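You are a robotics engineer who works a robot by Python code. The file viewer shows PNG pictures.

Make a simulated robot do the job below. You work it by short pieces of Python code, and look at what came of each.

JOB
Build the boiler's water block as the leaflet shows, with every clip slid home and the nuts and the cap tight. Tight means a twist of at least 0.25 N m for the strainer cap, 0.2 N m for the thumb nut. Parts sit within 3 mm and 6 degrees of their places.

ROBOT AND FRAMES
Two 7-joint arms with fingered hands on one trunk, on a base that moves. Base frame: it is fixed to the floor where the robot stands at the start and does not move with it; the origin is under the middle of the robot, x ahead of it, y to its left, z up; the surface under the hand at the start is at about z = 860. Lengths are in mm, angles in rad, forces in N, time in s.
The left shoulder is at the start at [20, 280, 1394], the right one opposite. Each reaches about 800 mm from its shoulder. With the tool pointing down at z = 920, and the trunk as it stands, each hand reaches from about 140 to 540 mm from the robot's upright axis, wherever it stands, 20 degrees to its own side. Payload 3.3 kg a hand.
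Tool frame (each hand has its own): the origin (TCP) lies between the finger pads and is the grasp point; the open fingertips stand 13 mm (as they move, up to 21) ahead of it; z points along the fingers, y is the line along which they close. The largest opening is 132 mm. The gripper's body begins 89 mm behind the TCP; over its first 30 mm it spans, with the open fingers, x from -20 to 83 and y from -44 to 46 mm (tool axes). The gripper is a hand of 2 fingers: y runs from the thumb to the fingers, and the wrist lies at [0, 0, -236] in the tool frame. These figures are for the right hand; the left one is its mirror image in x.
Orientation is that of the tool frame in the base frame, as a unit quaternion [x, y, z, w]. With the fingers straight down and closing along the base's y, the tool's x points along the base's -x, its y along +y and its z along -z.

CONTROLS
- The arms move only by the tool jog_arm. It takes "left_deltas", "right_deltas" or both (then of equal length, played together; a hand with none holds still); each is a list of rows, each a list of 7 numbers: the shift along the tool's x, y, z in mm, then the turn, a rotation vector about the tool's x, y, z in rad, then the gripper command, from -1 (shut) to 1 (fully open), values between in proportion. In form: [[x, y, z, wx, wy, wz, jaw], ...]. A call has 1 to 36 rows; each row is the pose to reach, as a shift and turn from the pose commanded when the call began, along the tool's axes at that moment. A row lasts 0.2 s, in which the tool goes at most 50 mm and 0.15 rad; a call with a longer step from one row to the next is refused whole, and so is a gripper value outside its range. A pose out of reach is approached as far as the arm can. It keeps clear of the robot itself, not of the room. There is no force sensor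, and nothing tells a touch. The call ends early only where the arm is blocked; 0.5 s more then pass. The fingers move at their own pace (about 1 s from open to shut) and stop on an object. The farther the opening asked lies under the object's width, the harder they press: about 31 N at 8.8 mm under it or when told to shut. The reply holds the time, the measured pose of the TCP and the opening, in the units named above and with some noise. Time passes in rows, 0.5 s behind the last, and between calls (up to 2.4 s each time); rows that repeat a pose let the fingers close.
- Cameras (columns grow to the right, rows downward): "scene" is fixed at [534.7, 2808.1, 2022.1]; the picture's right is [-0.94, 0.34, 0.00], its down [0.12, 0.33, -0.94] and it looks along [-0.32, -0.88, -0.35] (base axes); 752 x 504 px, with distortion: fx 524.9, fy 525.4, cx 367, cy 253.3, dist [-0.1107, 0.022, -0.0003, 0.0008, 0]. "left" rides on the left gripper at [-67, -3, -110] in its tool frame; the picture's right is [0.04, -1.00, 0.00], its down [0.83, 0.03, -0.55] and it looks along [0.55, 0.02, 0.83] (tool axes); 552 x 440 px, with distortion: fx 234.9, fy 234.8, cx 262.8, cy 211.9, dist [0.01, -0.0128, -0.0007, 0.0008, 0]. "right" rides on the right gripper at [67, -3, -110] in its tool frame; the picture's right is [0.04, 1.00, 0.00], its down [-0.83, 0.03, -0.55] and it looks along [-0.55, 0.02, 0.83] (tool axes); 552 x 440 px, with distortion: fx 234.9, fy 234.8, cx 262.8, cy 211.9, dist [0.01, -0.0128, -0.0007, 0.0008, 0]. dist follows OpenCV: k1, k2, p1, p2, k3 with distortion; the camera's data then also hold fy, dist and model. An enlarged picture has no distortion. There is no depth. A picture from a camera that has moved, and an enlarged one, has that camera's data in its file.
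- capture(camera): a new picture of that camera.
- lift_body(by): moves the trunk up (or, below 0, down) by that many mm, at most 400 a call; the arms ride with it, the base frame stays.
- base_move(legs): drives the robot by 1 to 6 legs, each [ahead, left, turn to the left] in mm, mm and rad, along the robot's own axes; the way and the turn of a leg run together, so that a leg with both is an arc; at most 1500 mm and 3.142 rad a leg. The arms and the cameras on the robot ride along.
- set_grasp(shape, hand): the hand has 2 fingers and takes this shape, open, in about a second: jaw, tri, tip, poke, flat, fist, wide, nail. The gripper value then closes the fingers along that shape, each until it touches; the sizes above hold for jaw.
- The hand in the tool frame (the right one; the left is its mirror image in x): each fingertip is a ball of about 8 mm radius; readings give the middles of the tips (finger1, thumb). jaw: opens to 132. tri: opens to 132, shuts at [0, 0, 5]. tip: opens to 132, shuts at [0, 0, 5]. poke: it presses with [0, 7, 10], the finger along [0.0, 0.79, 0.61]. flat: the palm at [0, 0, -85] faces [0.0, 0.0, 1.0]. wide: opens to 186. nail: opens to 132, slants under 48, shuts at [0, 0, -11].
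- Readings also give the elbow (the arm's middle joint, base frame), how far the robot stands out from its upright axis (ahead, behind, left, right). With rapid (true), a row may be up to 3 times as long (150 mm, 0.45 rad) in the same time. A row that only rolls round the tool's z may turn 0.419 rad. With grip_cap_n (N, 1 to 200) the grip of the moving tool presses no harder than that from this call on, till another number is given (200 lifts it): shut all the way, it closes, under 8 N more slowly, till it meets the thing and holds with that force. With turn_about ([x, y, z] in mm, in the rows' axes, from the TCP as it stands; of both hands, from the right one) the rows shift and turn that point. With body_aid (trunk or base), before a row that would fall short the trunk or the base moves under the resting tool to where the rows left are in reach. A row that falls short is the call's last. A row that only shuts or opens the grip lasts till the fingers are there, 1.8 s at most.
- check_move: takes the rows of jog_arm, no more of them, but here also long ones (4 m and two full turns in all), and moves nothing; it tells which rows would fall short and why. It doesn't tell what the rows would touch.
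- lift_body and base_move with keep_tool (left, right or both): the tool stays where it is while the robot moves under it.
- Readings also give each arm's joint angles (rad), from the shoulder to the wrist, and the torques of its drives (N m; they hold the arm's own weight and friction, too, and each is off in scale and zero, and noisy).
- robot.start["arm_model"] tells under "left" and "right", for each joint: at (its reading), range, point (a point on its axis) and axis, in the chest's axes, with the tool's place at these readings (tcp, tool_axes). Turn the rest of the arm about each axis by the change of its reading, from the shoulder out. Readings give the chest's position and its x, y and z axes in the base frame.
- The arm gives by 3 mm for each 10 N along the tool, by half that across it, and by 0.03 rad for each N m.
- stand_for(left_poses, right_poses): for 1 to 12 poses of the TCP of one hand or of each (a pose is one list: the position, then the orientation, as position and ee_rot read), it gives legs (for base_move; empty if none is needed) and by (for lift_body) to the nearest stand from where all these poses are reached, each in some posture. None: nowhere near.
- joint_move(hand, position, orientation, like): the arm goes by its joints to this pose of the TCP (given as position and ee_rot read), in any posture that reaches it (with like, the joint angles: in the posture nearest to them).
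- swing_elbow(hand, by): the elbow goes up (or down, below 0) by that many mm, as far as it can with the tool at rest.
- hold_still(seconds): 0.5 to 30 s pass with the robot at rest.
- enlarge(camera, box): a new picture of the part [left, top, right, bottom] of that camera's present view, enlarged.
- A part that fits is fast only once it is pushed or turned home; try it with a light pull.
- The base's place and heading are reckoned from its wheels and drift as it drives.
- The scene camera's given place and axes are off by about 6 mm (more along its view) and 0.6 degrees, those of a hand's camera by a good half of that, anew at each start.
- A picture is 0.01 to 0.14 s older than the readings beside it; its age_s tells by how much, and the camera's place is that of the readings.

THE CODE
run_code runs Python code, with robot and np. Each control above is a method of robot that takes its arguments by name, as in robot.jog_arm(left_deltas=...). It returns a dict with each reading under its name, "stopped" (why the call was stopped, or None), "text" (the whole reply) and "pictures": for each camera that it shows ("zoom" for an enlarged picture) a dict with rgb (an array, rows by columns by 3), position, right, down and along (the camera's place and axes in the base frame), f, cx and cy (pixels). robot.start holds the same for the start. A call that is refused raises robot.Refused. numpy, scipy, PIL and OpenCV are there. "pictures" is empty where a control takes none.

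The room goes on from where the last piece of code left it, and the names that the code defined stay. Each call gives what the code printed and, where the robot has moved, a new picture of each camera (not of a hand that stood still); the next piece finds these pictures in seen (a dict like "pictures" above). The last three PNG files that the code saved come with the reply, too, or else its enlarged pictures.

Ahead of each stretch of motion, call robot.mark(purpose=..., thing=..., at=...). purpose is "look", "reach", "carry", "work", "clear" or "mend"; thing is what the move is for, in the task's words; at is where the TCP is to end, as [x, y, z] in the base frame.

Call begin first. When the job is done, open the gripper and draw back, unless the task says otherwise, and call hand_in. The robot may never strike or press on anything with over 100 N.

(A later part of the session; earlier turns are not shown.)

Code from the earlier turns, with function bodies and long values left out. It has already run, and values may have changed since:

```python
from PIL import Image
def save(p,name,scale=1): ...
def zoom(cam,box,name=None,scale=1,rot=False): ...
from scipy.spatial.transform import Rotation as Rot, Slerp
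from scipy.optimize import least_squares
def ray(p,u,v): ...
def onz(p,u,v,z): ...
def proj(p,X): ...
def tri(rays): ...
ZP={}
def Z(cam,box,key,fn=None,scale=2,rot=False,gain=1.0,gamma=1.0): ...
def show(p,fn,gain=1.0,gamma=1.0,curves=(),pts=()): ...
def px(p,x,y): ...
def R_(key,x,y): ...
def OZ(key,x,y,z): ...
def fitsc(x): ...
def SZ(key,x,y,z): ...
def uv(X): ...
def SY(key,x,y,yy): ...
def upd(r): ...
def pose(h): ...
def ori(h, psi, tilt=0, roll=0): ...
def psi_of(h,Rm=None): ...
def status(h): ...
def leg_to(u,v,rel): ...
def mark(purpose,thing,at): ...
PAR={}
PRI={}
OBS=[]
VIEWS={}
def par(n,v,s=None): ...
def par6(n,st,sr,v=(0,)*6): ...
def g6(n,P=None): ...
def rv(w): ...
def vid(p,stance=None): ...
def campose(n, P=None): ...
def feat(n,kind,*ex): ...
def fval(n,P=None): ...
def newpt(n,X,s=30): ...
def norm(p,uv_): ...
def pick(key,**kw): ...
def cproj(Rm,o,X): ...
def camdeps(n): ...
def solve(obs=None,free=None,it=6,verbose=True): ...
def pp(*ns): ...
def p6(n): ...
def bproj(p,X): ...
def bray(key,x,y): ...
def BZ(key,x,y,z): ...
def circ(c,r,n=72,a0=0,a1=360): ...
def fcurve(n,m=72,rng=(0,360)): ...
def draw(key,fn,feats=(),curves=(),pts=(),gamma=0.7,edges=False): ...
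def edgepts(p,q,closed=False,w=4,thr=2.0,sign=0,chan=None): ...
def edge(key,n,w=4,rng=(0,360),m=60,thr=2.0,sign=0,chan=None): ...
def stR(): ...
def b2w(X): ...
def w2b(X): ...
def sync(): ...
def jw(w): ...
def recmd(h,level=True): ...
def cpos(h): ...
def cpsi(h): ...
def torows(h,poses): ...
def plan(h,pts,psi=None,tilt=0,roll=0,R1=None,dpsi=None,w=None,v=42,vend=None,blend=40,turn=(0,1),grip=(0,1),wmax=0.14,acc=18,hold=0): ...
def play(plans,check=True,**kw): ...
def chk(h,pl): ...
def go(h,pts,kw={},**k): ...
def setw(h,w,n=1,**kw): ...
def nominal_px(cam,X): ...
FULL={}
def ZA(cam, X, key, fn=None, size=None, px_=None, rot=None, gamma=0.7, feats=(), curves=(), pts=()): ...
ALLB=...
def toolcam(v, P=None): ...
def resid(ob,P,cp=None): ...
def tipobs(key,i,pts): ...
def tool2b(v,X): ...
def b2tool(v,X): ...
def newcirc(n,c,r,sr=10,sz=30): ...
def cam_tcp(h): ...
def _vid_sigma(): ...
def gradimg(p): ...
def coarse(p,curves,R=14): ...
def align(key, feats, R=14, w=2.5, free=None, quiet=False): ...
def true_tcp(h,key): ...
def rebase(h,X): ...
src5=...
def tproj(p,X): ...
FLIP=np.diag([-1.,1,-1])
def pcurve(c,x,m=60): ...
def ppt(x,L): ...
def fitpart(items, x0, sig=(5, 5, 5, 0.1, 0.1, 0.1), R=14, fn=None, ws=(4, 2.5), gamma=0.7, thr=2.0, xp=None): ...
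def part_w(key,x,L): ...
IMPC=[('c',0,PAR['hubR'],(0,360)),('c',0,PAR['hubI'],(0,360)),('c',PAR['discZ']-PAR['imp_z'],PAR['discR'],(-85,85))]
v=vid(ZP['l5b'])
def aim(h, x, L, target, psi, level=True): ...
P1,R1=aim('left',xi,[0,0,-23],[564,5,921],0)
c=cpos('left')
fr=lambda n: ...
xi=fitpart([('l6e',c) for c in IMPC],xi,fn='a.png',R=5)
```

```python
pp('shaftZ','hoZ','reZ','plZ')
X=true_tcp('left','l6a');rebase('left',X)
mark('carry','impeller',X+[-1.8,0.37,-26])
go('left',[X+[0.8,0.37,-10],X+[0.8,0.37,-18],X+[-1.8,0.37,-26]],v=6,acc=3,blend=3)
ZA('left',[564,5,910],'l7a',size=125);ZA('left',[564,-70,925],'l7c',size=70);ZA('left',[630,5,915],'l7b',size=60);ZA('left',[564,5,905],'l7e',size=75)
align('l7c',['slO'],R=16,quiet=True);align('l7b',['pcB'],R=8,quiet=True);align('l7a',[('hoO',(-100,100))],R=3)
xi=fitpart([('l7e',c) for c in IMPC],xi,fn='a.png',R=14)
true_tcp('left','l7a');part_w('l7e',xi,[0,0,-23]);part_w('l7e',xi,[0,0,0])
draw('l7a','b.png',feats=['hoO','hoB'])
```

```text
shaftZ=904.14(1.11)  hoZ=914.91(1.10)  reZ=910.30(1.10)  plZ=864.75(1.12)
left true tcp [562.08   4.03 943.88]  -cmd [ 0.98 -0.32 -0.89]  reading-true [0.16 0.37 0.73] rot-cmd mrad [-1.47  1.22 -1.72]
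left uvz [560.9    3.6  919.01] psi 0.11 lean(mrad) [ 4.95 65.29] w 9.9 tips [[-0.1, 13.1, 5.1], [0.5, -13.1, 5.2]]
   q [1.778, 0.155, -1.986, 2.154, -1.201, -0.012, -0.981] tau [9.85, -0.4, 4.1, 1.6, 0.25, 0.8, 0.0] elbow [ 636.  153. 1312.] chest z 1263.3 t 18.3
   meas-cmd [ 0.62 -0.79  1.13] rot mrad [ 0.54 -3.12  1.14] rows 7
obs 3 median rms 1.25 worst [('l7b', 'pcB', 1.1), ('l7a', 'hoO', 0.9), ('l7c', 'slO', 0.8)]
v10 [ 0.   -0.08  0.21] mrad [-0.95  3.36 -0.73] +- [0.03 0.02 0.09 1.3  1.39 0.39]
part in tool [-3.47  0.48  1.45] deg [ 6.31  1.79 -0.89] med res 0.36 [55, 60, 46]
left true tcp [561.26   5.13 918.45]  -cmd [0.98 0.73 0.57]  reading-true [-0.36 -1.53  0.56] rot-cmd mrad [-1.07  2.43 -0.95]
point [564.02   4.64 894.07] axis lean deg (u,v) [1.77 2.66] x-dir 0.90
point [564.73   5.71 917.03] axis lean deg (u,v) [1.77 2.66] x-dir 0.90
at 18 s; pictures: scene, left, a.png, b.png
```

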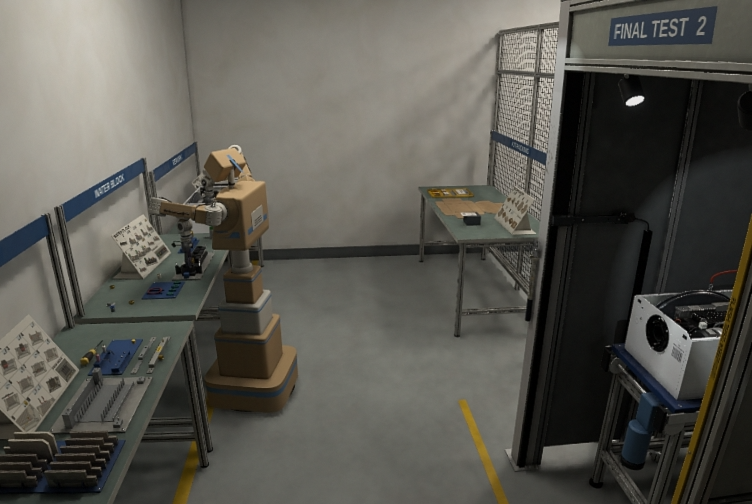

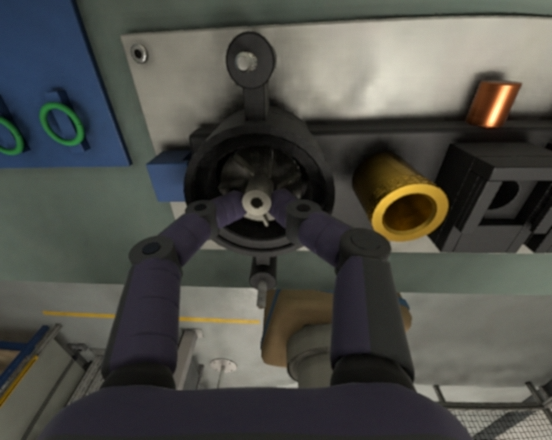

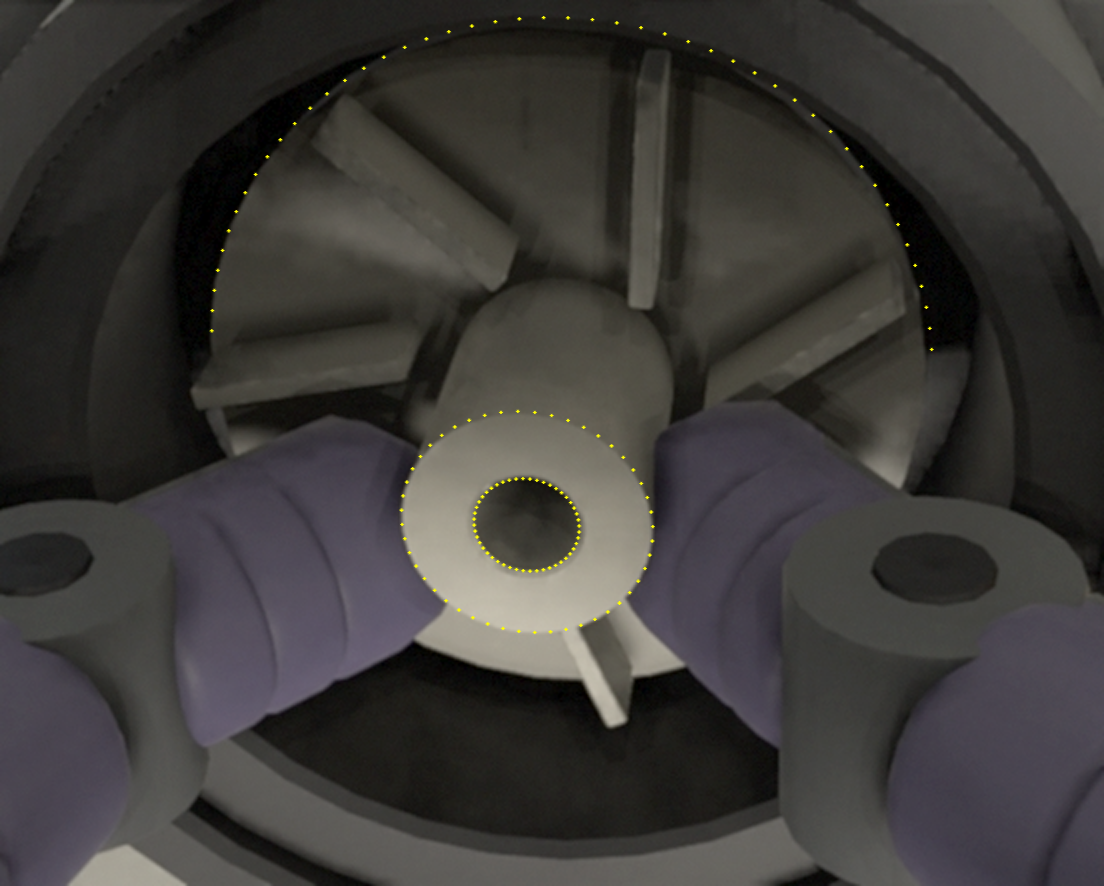

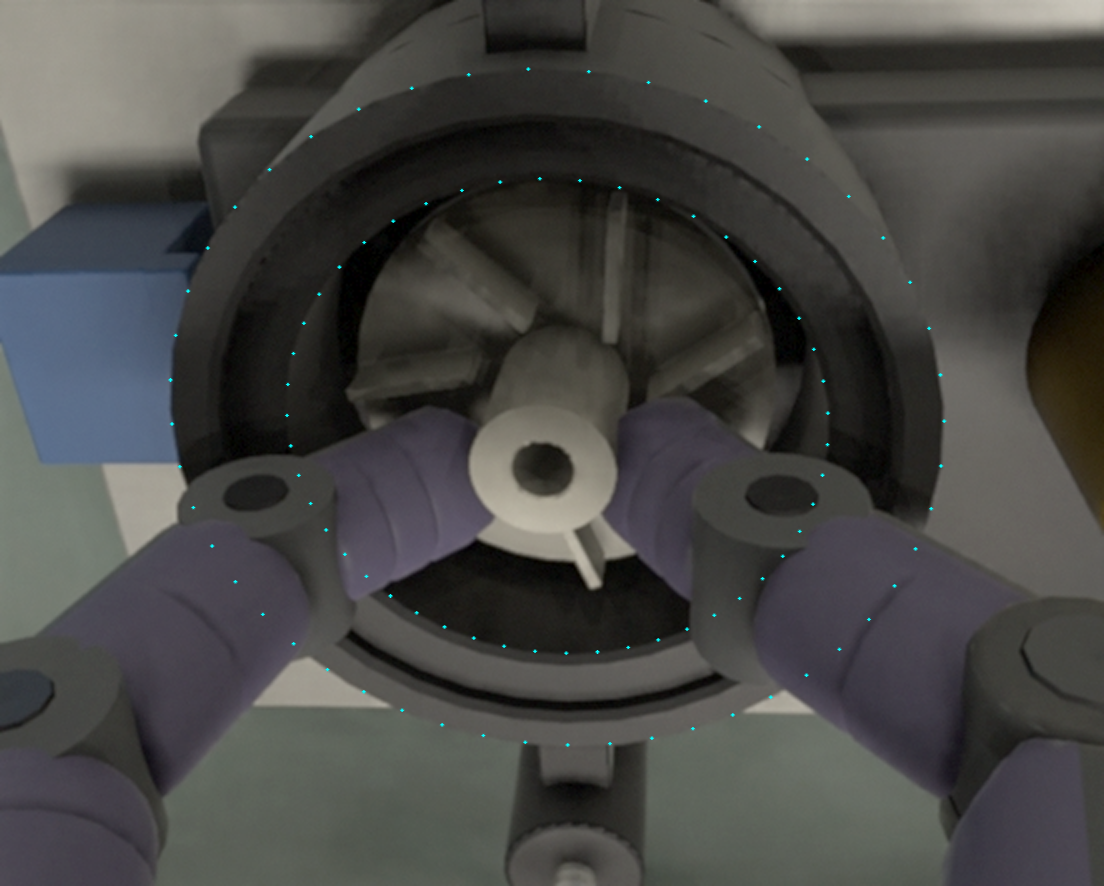

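```python
X=true_tcp('left','l7a');c=cpos('left')
mark('carry','impeller',c+[-0.7,-0.7,-3.5])
pl=plan('left',[c+[-0.7,-0.7,-3.5]],v=3,acc=3)
pl+=[(pl[-1][0],pl[-1][1],jw(22))]*2
play({'left':pl})
PAR['sealO_z']=875;PAR['sealO_v']=251.5;PAR['sealO_u']=690.3
for it in range(2):
    for k in('l3c','l4c','l1b'):
        edge(k,'sealO',w=6-3*it,rng=(30,250));edge(k,'sealI',w=6-3*it,rng=(-120,30))
    solve([o for o in OBS if o['f'].startswith('seal')],lambda n:n.startswith('seal'))
pp('sealO_u','sealO_v','sealO_z','sealO_r','sealIr')
draw('l4c','b.png',feats=['sealO','sealI'])
ZA('left',[564,5,910],'l8a',size=125);ZA('left',[564,-70,925],'l8c',size=70);ZA('left',[630,5,915],'l8b',size=60);ZA('left',[564,5,905],'l8e',size=75)
align('l8c',['slO'],R=16,quiet=True);align('l8b',['pcB'],R=8,quiet=True);align('l8a',[('hoO',(-100,100))],R=3)
xi=fitpart([('l8e',c) for c in IMPC[:2]],[xi[0],xi[1],4.5,.06,0,0],fn='a.png',R=14)
true_tcp('left','l8a');part_w('l8e',xi,[0,0,0])
```

```text
left true tcp [561.26   5.13 918.45]  -cmd [0.98 0.73 0.57]  reading-true [-0.36 -1.53  0.56] rot-cmd mrad [-1.07  2.43 -0.95]
left uvz [560.18   5.38 916.42] psi 0.01 lean(mrad) [ 0.5  68.68] w 23.0 tips [[-0.3, 17.1, 4.3], [0.3, -18.2, 3.8]]
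   q [1.77, 0.15, -1.991, 2.145, -1.199, -0.014, -0.986] tau [10.58, 0.02, 3.99, 0.5, 0.02, 0.09, -0.04] elbow [ 638.  149. 1309.] chest z 1264.0 t 20.4
   meas-cmd [0.61 1.68 2.03] rot mrad [ 3.94  1.46 -0.69] rows 5
obs 6 median rms 1.3 worst [('l3c', 'sealO', 0.9), ('l4c', 'sealO', 0.9), ('l4c', 'sealI', 0.7), ('l3c', 'sealI', 0.6), ('l1b', 'sealO', 0.4)]
obs 6 median rms 1.14 worst [('l4c', 'sealI', 0.7), ('l4c', 'sealO', 0.5), ('l3c', 'sealO', 0.5), ('l3c', 'sealI', 0.5), ('l1b', 'sealO', 0.4)]
sealO_u=691.27(0.06)  sealO_v=251.22(0.12)  sealO_z=873.48(0.16)  sealO_r=36.38(0.05)  sealIr=30.88(0.06)
obs 3 median rms 1.54 worst [('l8b', 'pcB', 1.3), ('l8a', 'hoO', 0.9), ('l8c', 'slO', 0.6)]
v11 [-0.91  0.03  0.26] mrad [-0.69  3.34 -0.79] +- [0.02 0.03 0.09 1.3  1.38 0.39]
part in tool [-3.51  0.38  2.74] deg [ 3.95 -0.27 -0.02] med res 0.38 [51, 57]
left true tcp [560.27   4.78 915.43]  -cmd [0.7  1.08 1.05]  reading-true [-0.09  0.6   0.99] rot-cmd mrad [ 0.69  4.19 -1.17]
point [563.77   5.33 912.71] axis lean deg (u,v) [-0.14  0.19] x-dir -0.01
at 20 s; pictures: scene, left, b.png, a.png
```

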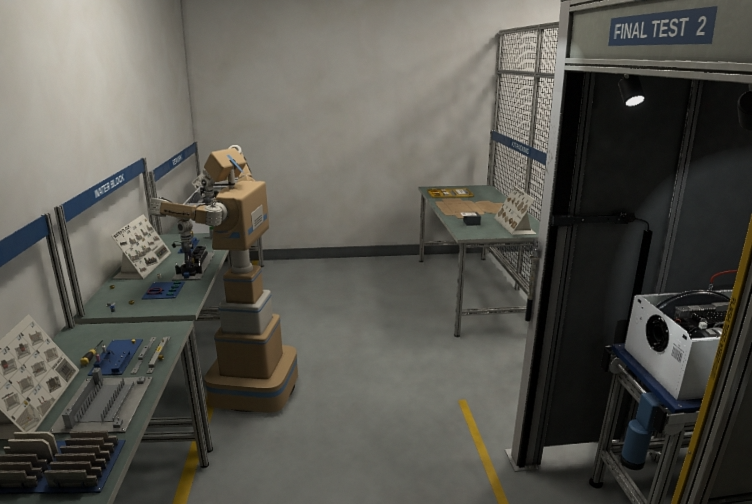

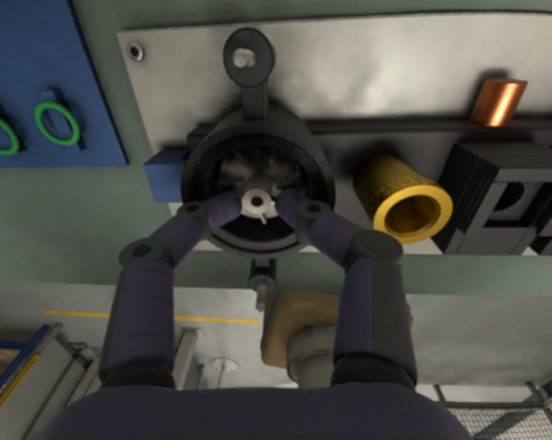

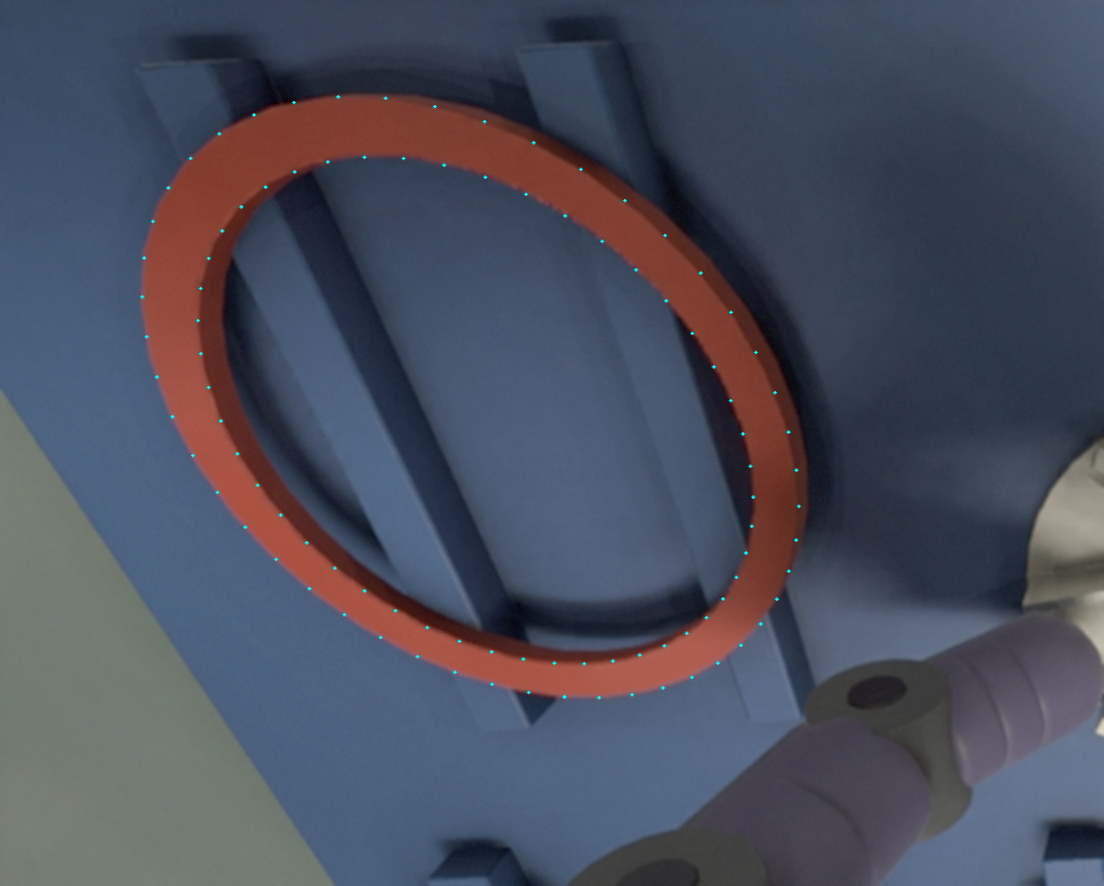

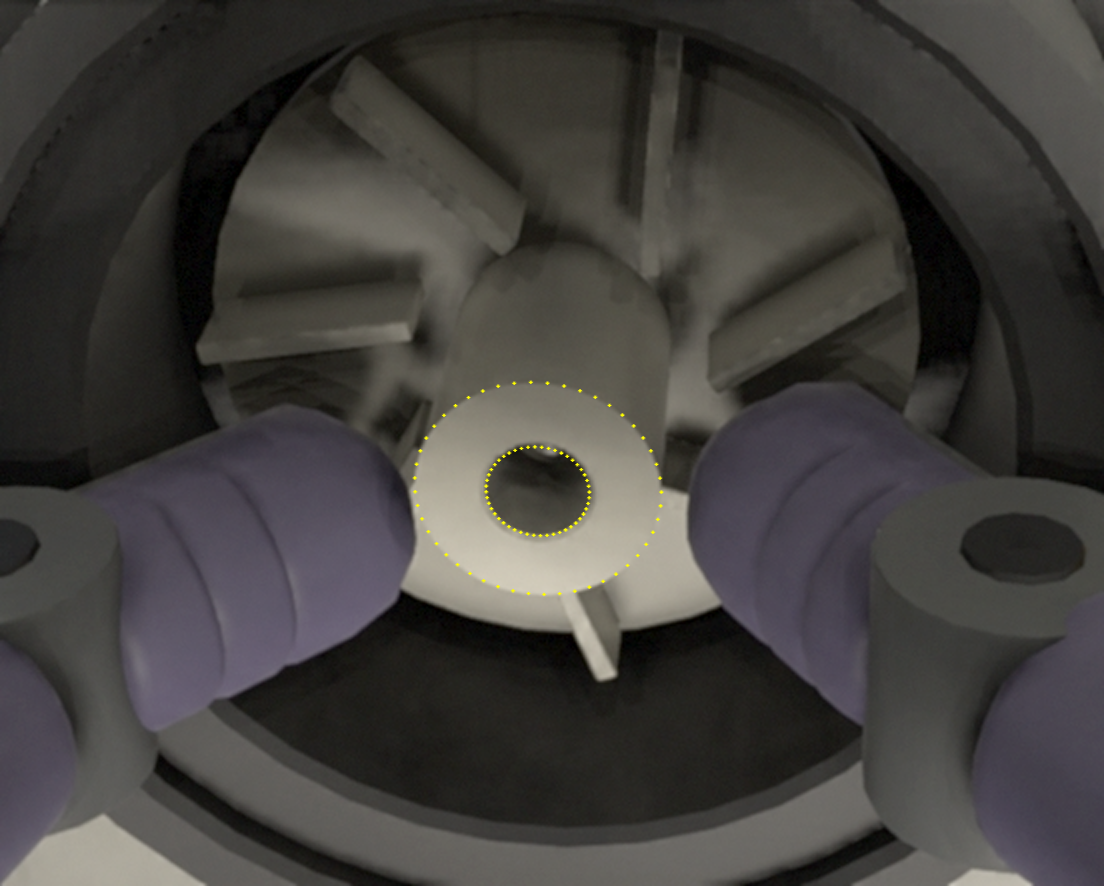

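```python
X=true_tcp('left','l8a');rebase('left',X);S=fval('sealO')[:3]
mark('reach','red seal',[S[0],S[1],900])
go('left',[[X[0],X[1],985],[S[0],S[1],960],[S[0],S[1],900]],psi=30,w=84,blend=45,turn=(0.12,0.85),grip=(0.15,0.7))
ZA('left',[S[0],S[1],885],'l9a','a.png',size=150,feats=['sealO','sealI'])
ZA('left',[564,5,910],'l9b','b.png',size=200,feats=ALLB,pts=[[564,5,912.5]])
ZA('scene',[S[0],S[1],920],'s9a','c.png',size=250)
```

```text
left true tcp [560.27   4.78 915.43]  -cmd [0.7  1.08 1.05]  reading-true [-0.09  0.6   0.99] rot-cmd mrad [ 0.69  4.19 -1.17]
left uvz [691.55 248.2  899.84] psi 29.78 lean(mrad) [-5.24  2.13] w 81.9 tips [[-0.1, 48.7, 5.3], [-0.4, -51.0, 5.0]]
   q [1.813, 1.019, -2.168, 1.854, -1.159, 0.009, -1.611] tau [9.68, -2.52, 4.89, 0.33, -0.05, -0.03, 0.01] elbow [ 566.  387. 1288.] chest z 1264.4 t 23.9
   meas-cmd [ 0.27 -3.02 -0.16] rot mrad [ 2.12  5.24 -3.9 ] rows 12
at 24 s; pictures: scene, left, a.png, b.png, c.png
```

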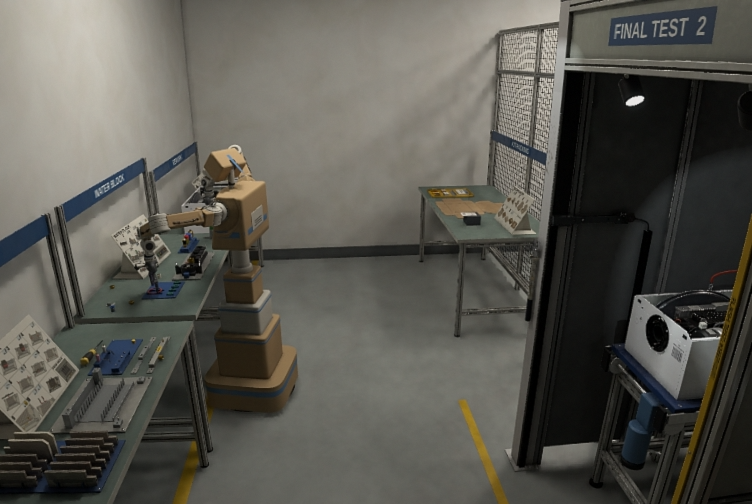

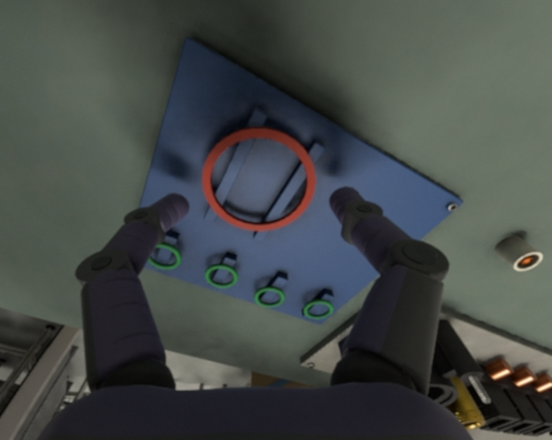

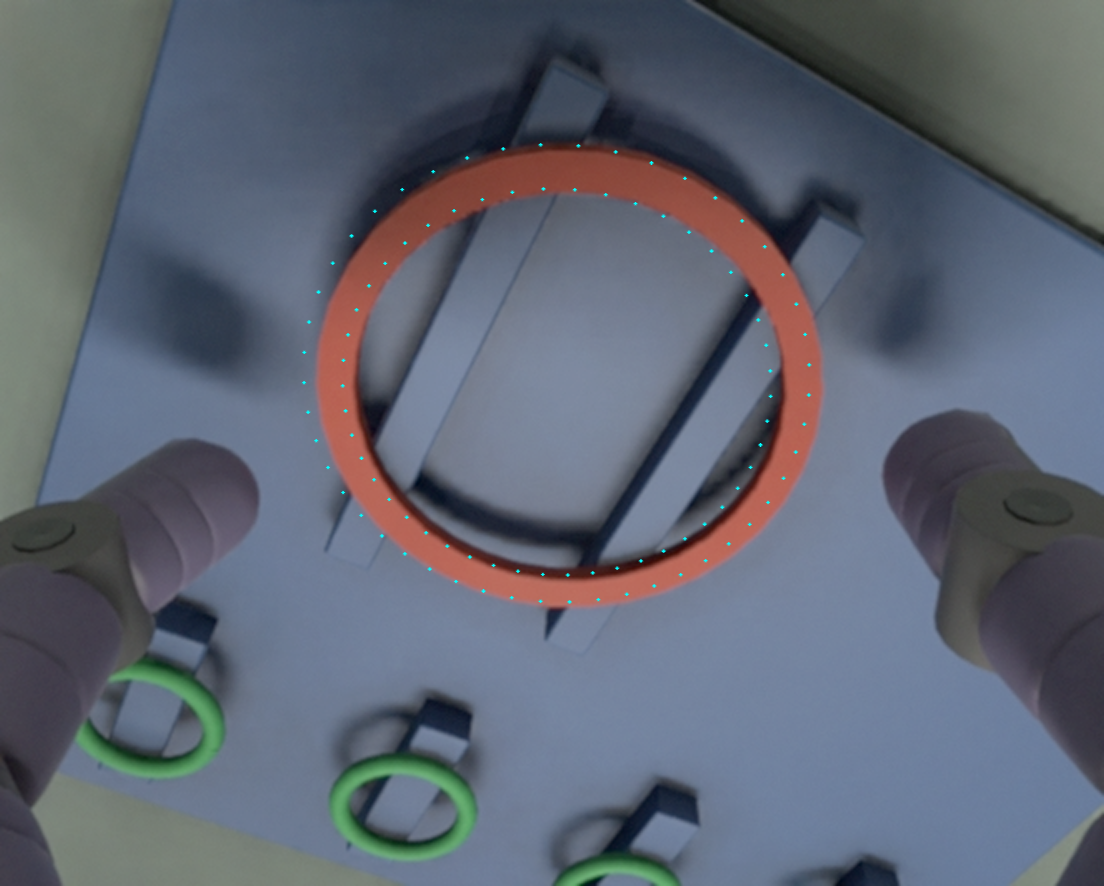

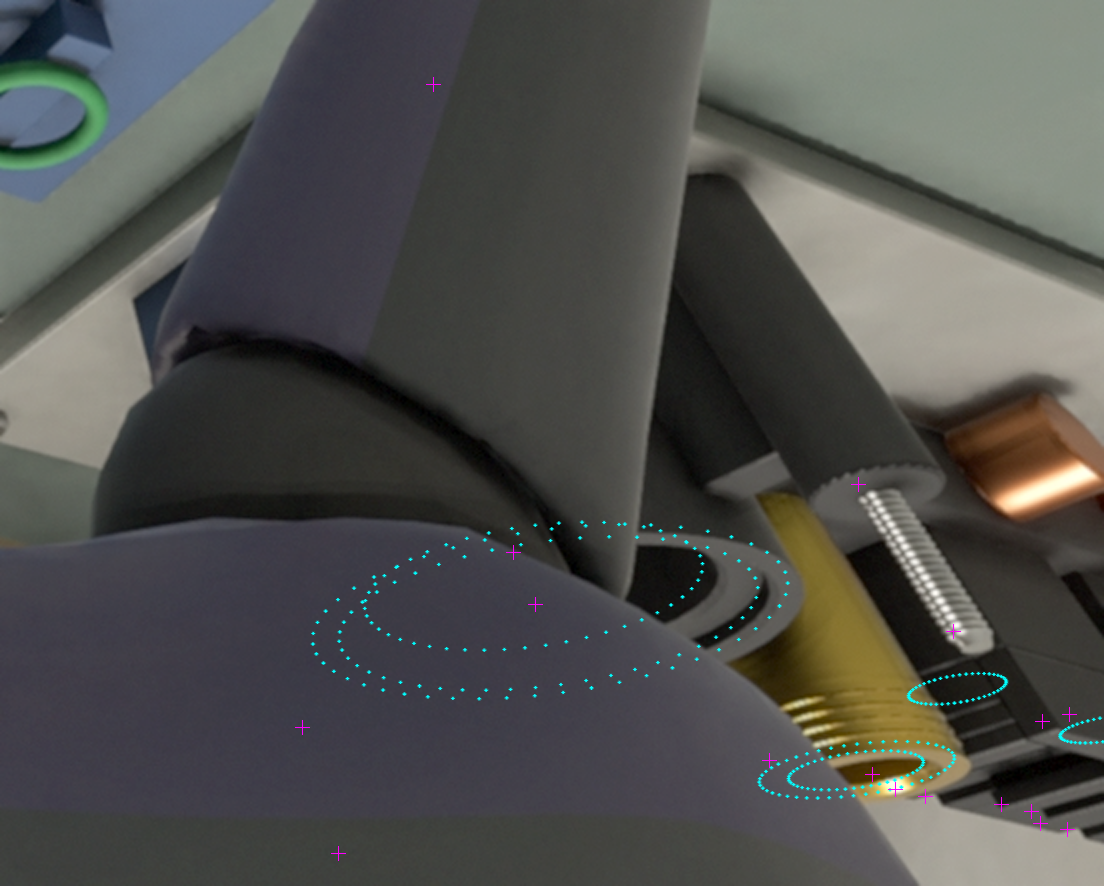

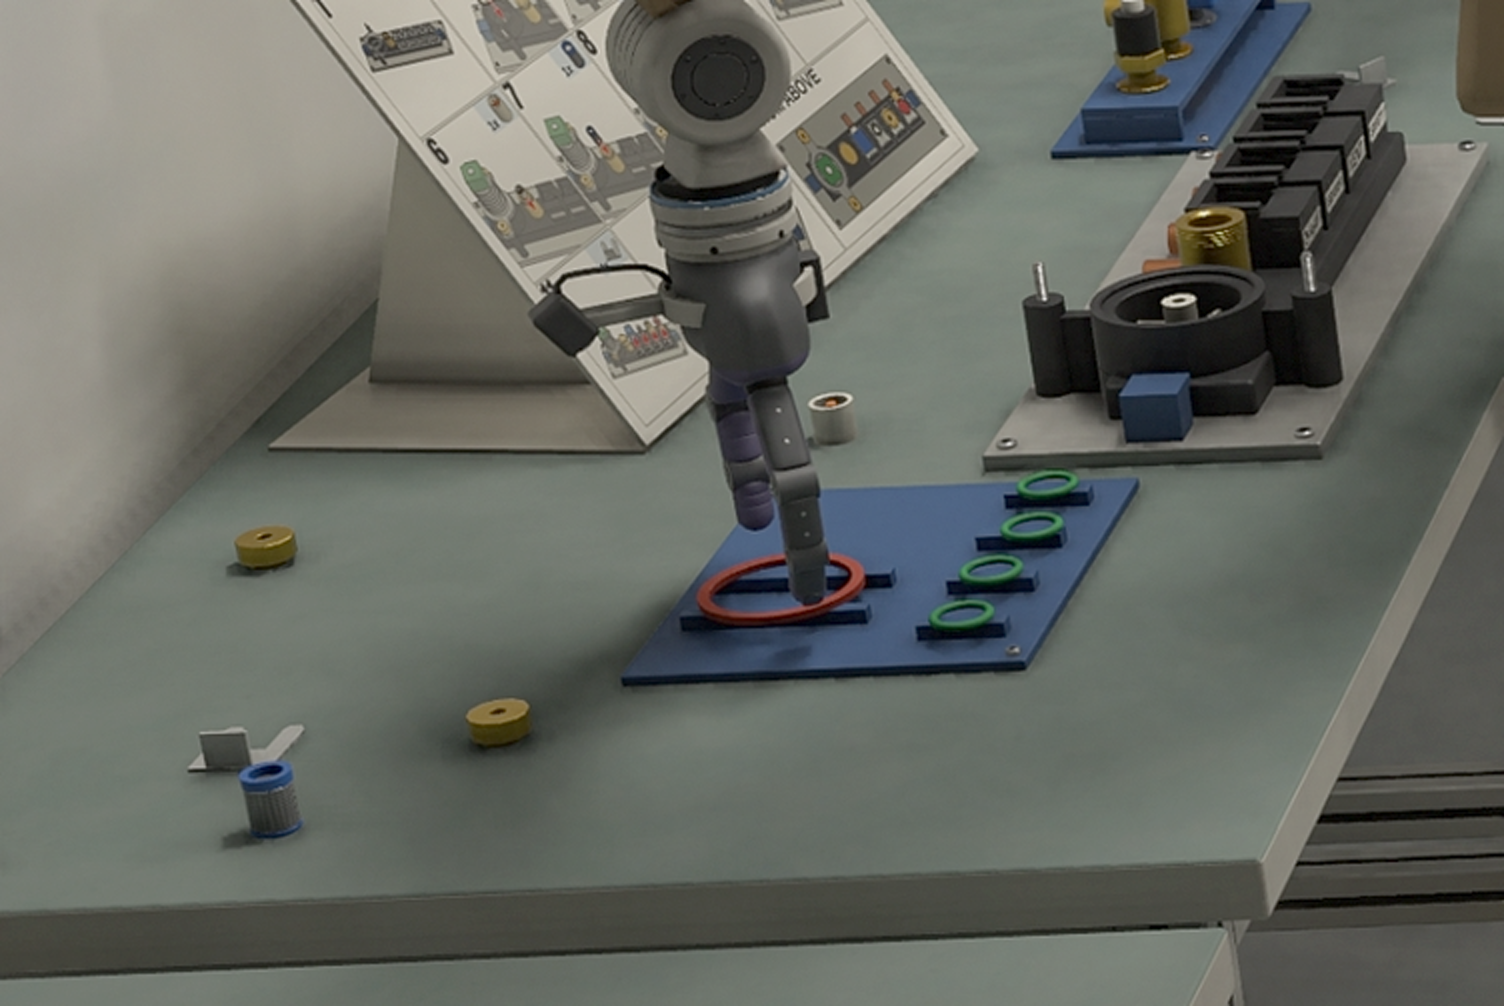

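```python
def _vid_sigma():
    for v in VIEWS:
        if VIEWS[v]['cam']!='scene':
            for i in range(3): PRI[f'{v}_{i}']=(0.,0.9)
align('l9a',[('sealO',(110,310)),('sealI',(-50,110))],R=12)
pick('l9b',studB=(972,640),postB=(876,497))
ZA('left',[737,117,862],'l9c',size=60);ZA('left',[600,215,872],'l9d',size=190)
v=vid(ZP['l9a'])
def tipzoom(h,key,fn=None):
    p=FULL[h][1];v=vid(p);T=VIEWS[v]['tips'];out=[]
    for i in(0,1):
        ZA(h,tool2b(v,T[i])[0],key+str(i),size=40,rot=False)
        Rt,ot=toolcam(v);c=T[i];d=(c-ot);D=np.linalg.norm(d);d/=D;a=np.cross(d,[0,0,1]);a/=np.linalg.norm(a);b=np.cross(d,a);t=np.linspace(0,2*np.pi,48)[:,None];r=PAR['tipR']
        ring=c-d*r*r/D+(np.cos(t)*a+np.sin(t)*b)*r*np.sqrt(1-(r/D)**2)
        draw(key+str(i),'t.png',curves=[tool2b(v,ring)],pts=[tool2b(v,c)[0]]);out.append(np.array(Image.open('t.png'))[:,180:-180])
    if fn: Image.fromarray(np.hstack(out if h=='left' else out[::-1])).save(fn)
tipzoom('left','l9t','a.png')
draw('l9c','b.png',feats=['trayscr']);draw('l9d','c.png')
true_tcp('left','l9a');print('seal in tool',b2tool(v,fval('sealO')[:3]))
```

```text
obs 2 median rms 0.83 worst [('l9a', 'sealO', 0.4), ('l9a', 'sealI', 0.4)]
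v12 [-0.04  1.86 -0.67] mrad [ 0.5  -0.94  0.05] +- [0.08 0.08 0.16 1.87 1.88 2.  ]
left true tcp [690.44 250.87 899.97]  -cmd [-0.84 -0.35 -0.03]  reading-true [ 1.11 -2.67 -0.13] rot-cmd mrad [ 2.65  5.06 -1.28]
seal in tool [[-0.98 -0.25 26.49]]
at 24 s; pictures: a.png, b.png, c.png
```

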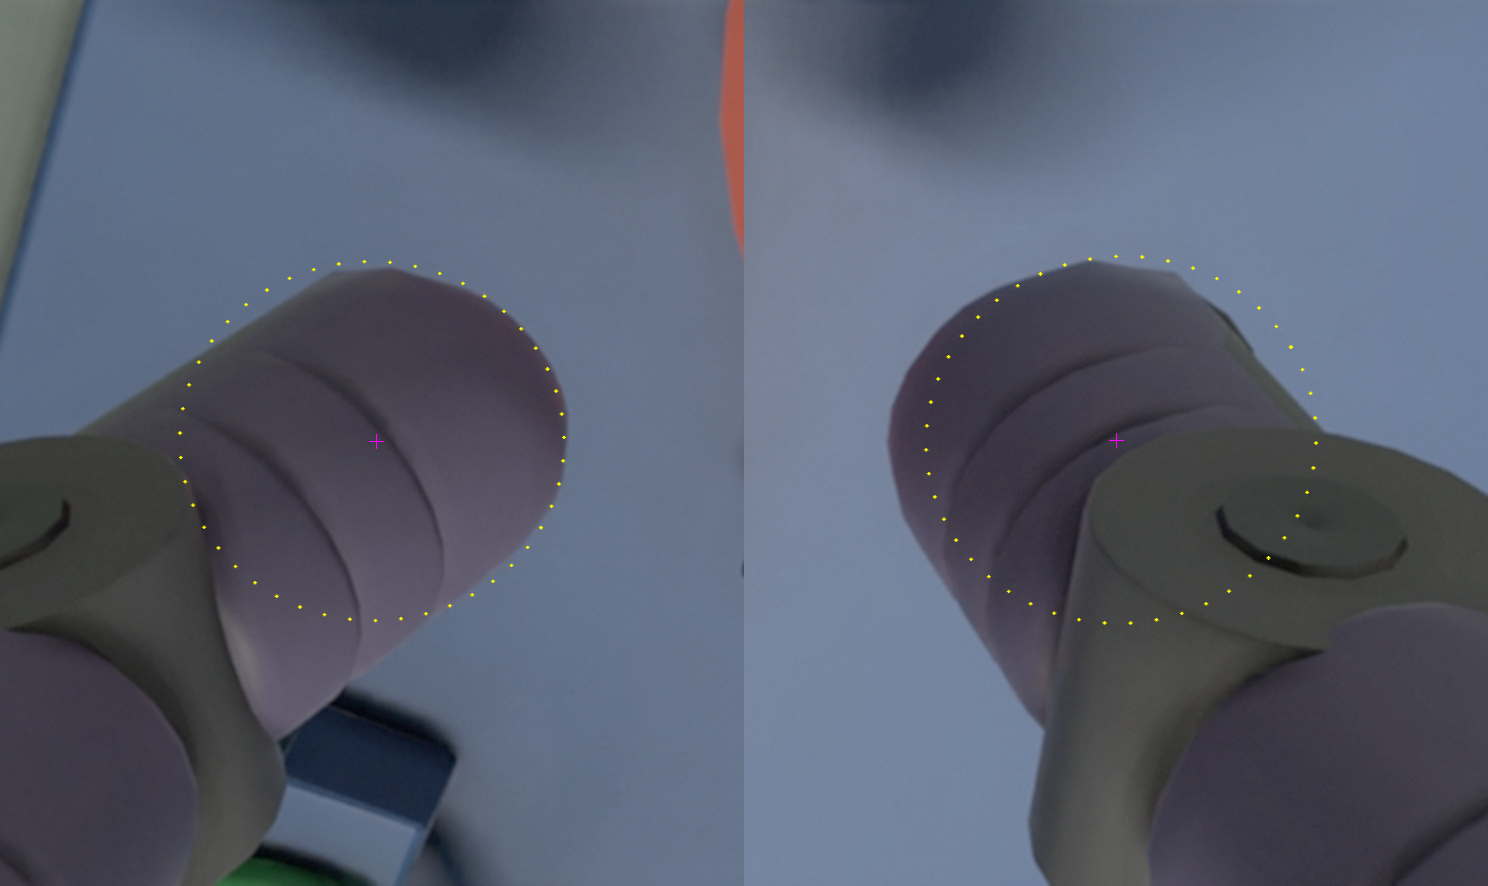

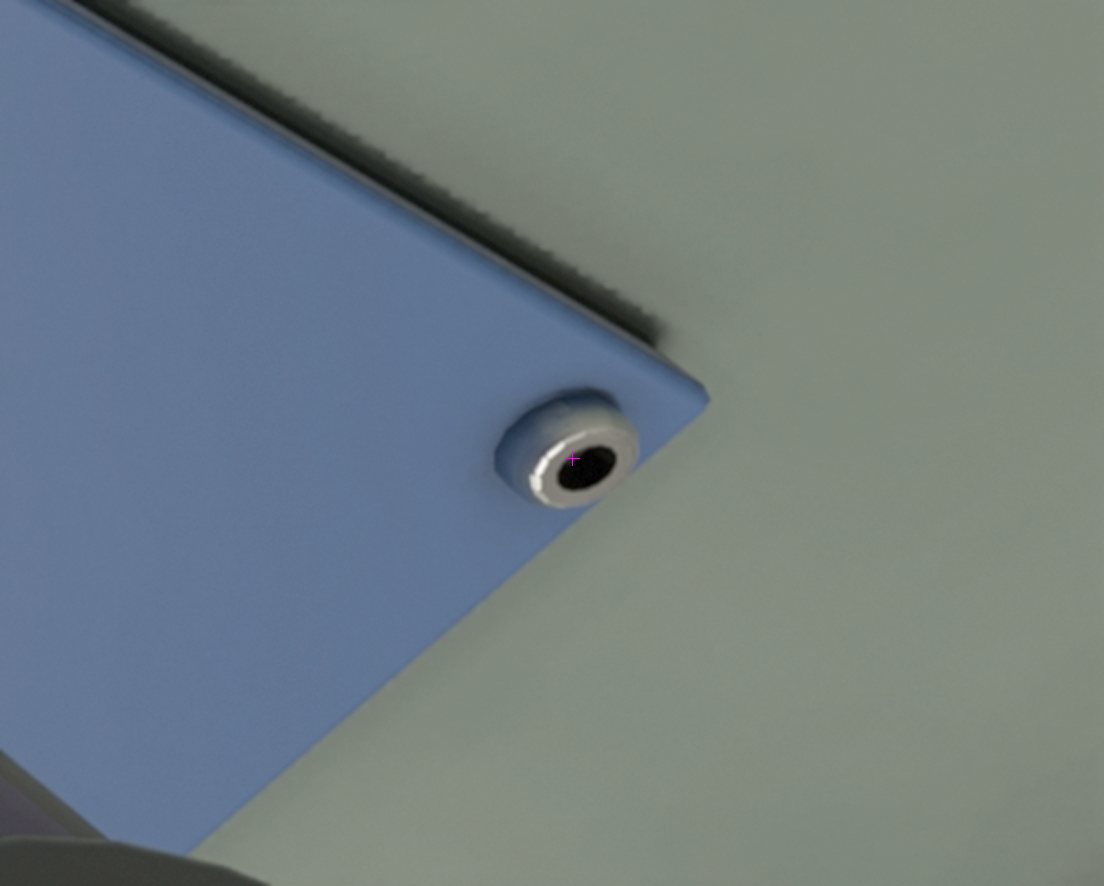

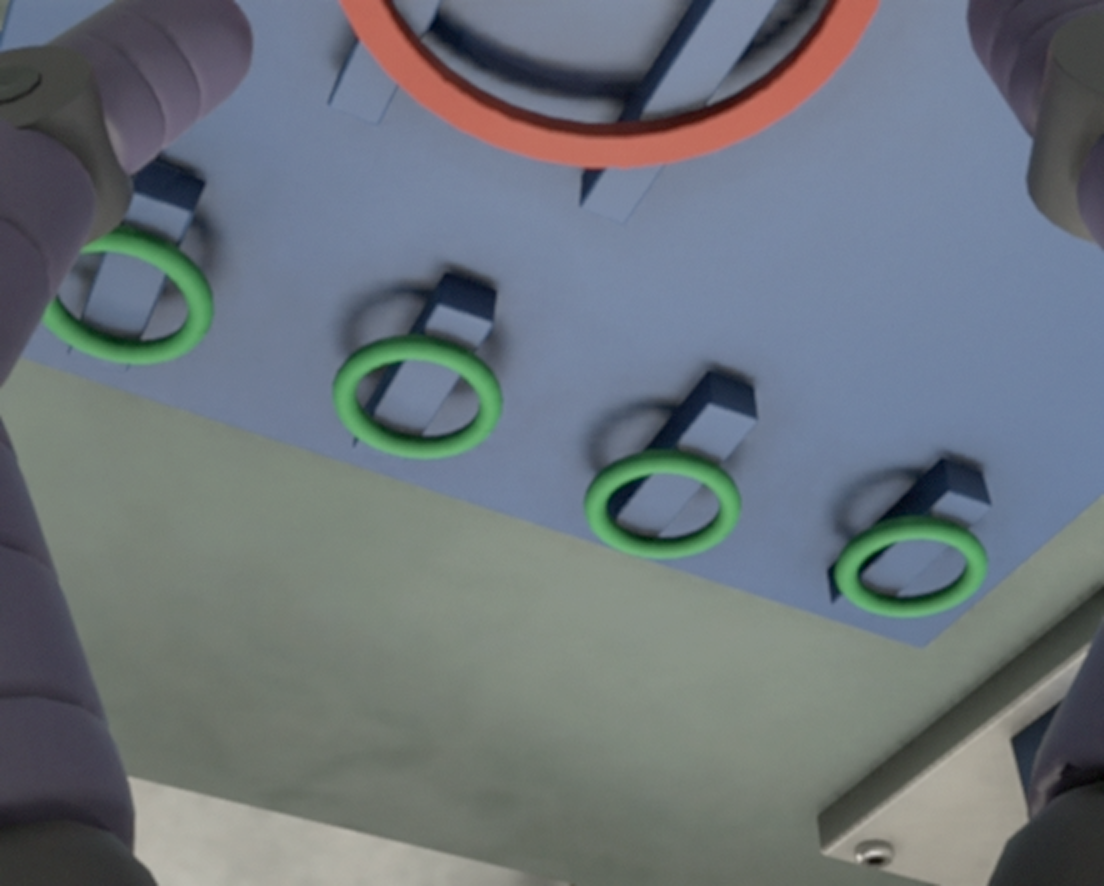

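```python
pick('l9c',trayscr=(586,468));pick('l9d',scrFL=(872,851))
tipobs('l9t0',0,[(x+180,y) for x,y in[(400,269),(470,290),(530,335),(562,395),(566,450),(540,530)]])
tipobs('l9t1',1,[(x-744+180,y) for x,y in[(1090,261),(1000,287),(925,345),(892,405),(890,460),(903,520)]])
solve();p6('camleft');pp('tipR','hoZ','sealO_u','sealO_v','sealO_z')
X=true_tcp('left','l9a');rebase('left',X);S=fval('sealO')[:3]
Rw=campose(vid(ZP['l9a']))[0]@toolcam(vid(ZP['l9a']))[0].T
G=np.array([S[0],S[1],S[2]-1.0])-Rw@[0,-0.2,5.2];print(G)
mark('reach','red seal',G)
pl=plan('left',[G],w=80,v=10,acc=5);pl+=[(pl[-1][0],pl[-1][1],jw(77)),(pl[-1][0],pl[-1][1],-1)]
play({'left':pl},grip_cap_n=8)
SEALC=[('c',0,PAR['sealO_r'],(-70,70)),('c',0,PAR['sealO_r'],(110,250)),('c',0,PAR['sealIr'],(-80,80))]
ZA('left',[S[0],S[1],875],'l10a',size=120)
xs=fitpart([('l10a',c) for c in SEALC[1:]],[0,0,4.2,0,0,0],fn='a.png',R=10)
```

```text
obs 215 median rms 0.59 worst [('l9d', 'scrFL', 1.9), ('l1a', 'pcB', 1.9), ('r1b', 'rR1', 1.6), ('l1a', 'pcF', 1.5), ('l2a', 'pcB', 1.4)]
camleft [ 3.13 -3.33 -3.48] mrad [ 3.82  2.15 -0.54] +- [0.29 0.28 0.81 1.2  1.39 1.58]
tipR=8.60(0.10)  hoZ=916.56(0.78)  sealO_u=691.16(0.22)  sealO_v=251.21(0.40)  sealO_z=875.05(0.82)
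left true tcp [689.22 250.59 899.77]  -cmd [-0.6  -1.23 -0.11]  reading-true [ 0.88 -1.79 -0.04] rot-cmd mrad [ 3.64  6.08 -1.93]
[691.09 251.37 879.25]
left uvz [691.19 250.78 879.92] psi 29.95 lean(mrad) [-5.24  2.12] w 66.5 tips [[0.1, 40.4, 5.1], [0.3, -43.5, 3.7]]
   q [1.721, 1.016, -2.124, 1.806, -1.134, -0.028, -1.646] tau [10.03, -1.21, 4.67, 0.29, -0.07, 0.03, 0.01] elbow [ 566.  384. 1274.] chest z 1264.9 t 26.6
   meas-cmd [ 0.1  -0.59  0.67] rot mrad [ 2.12  5.24 -1.91] rows 7
part in tool [-0.08 -1.89  4.28] deg [ 0.09  0.2  -0.23] med res 0.15 [60, 60]
at 27 s; pictures: scene, left, a.png
```

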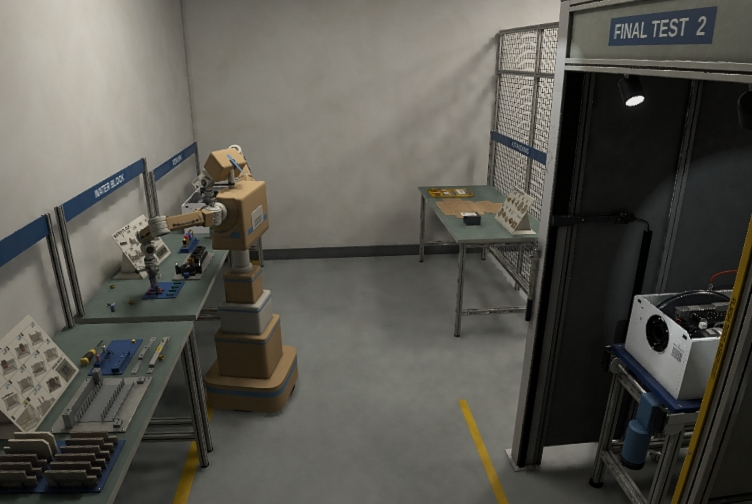

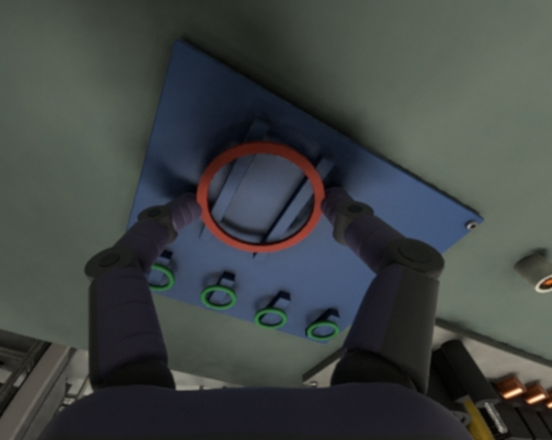

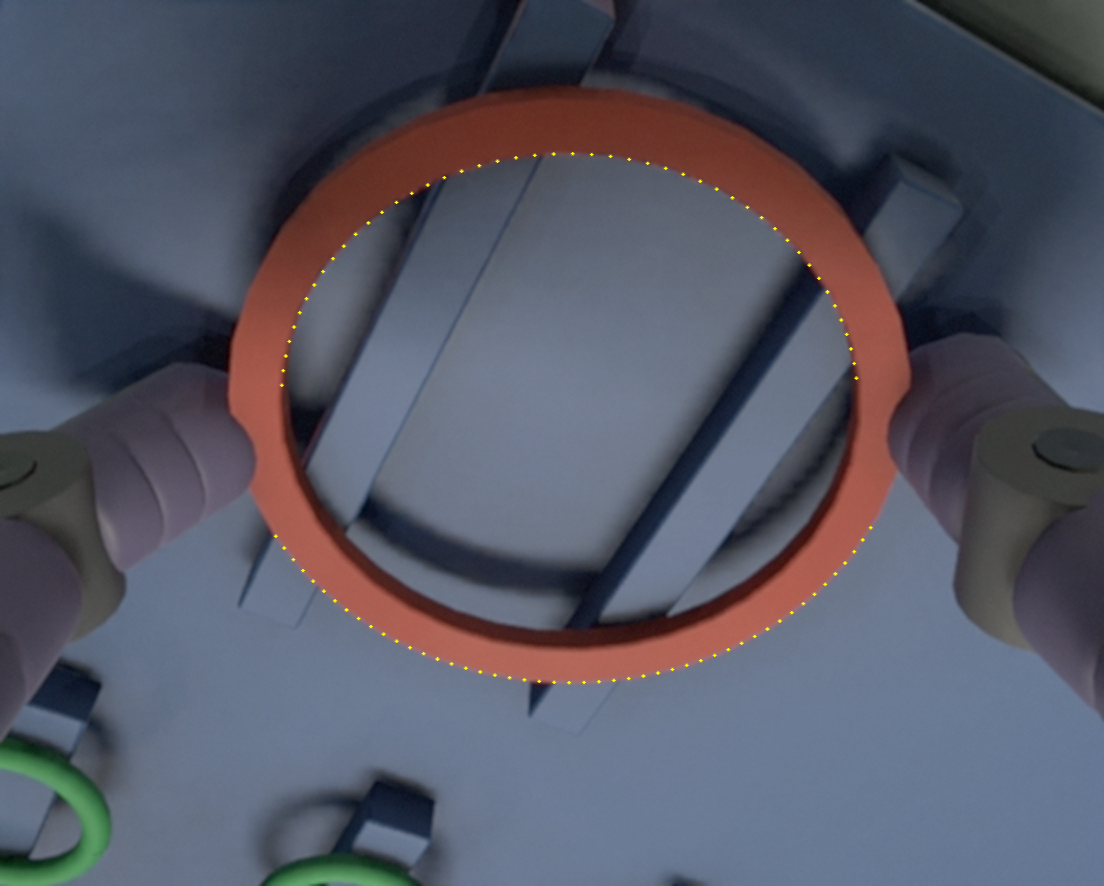

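```python
c=cpos('left');P1,R1=aim('left',xs,[0,0,0],[564,5,942],30,level=False);print(P1)
mark('carry','red seal',P1)
go('left',[[c[0],c[1],975],[P1[0],P1[1],985],P1],v=32,acc=10,blend=45)
ZA('left',[564,5,930],'l11a',size=130);ZA('left',[564,-70,928],'l11c',size=60);ZA('left',[630,5,917],'l11b',size=60);ZA('left',[498,5,917],'l11d',size=60)
draw('l11a','a.png',feats=ALLB)
```

```text
[562.98   6.6  946.28]
left uvz [563.31   6.78 949.4 ] psi 29.95 lean(mrad) [-3.4  2.9] w 66.0 tips [[0.1, 40.4, 5.1], [-0.6, -42.5, 4.4]]
   q [1.855, 0.246, -1.948, 2.231, -1.169, 0.03, -0.471] tau [10.94, 0.66, 4.2, 0.4, -0.06, -0.06, 0.0] elbow [ 634.  180. 1332.] chest z 1266.5 t 30.8
   meas-cmd [0.33 0.18 3.12] rot mrad [ 2.9   3.4  -1.91] rows 16
at 31 s; pictures: scene, left, a.png
```

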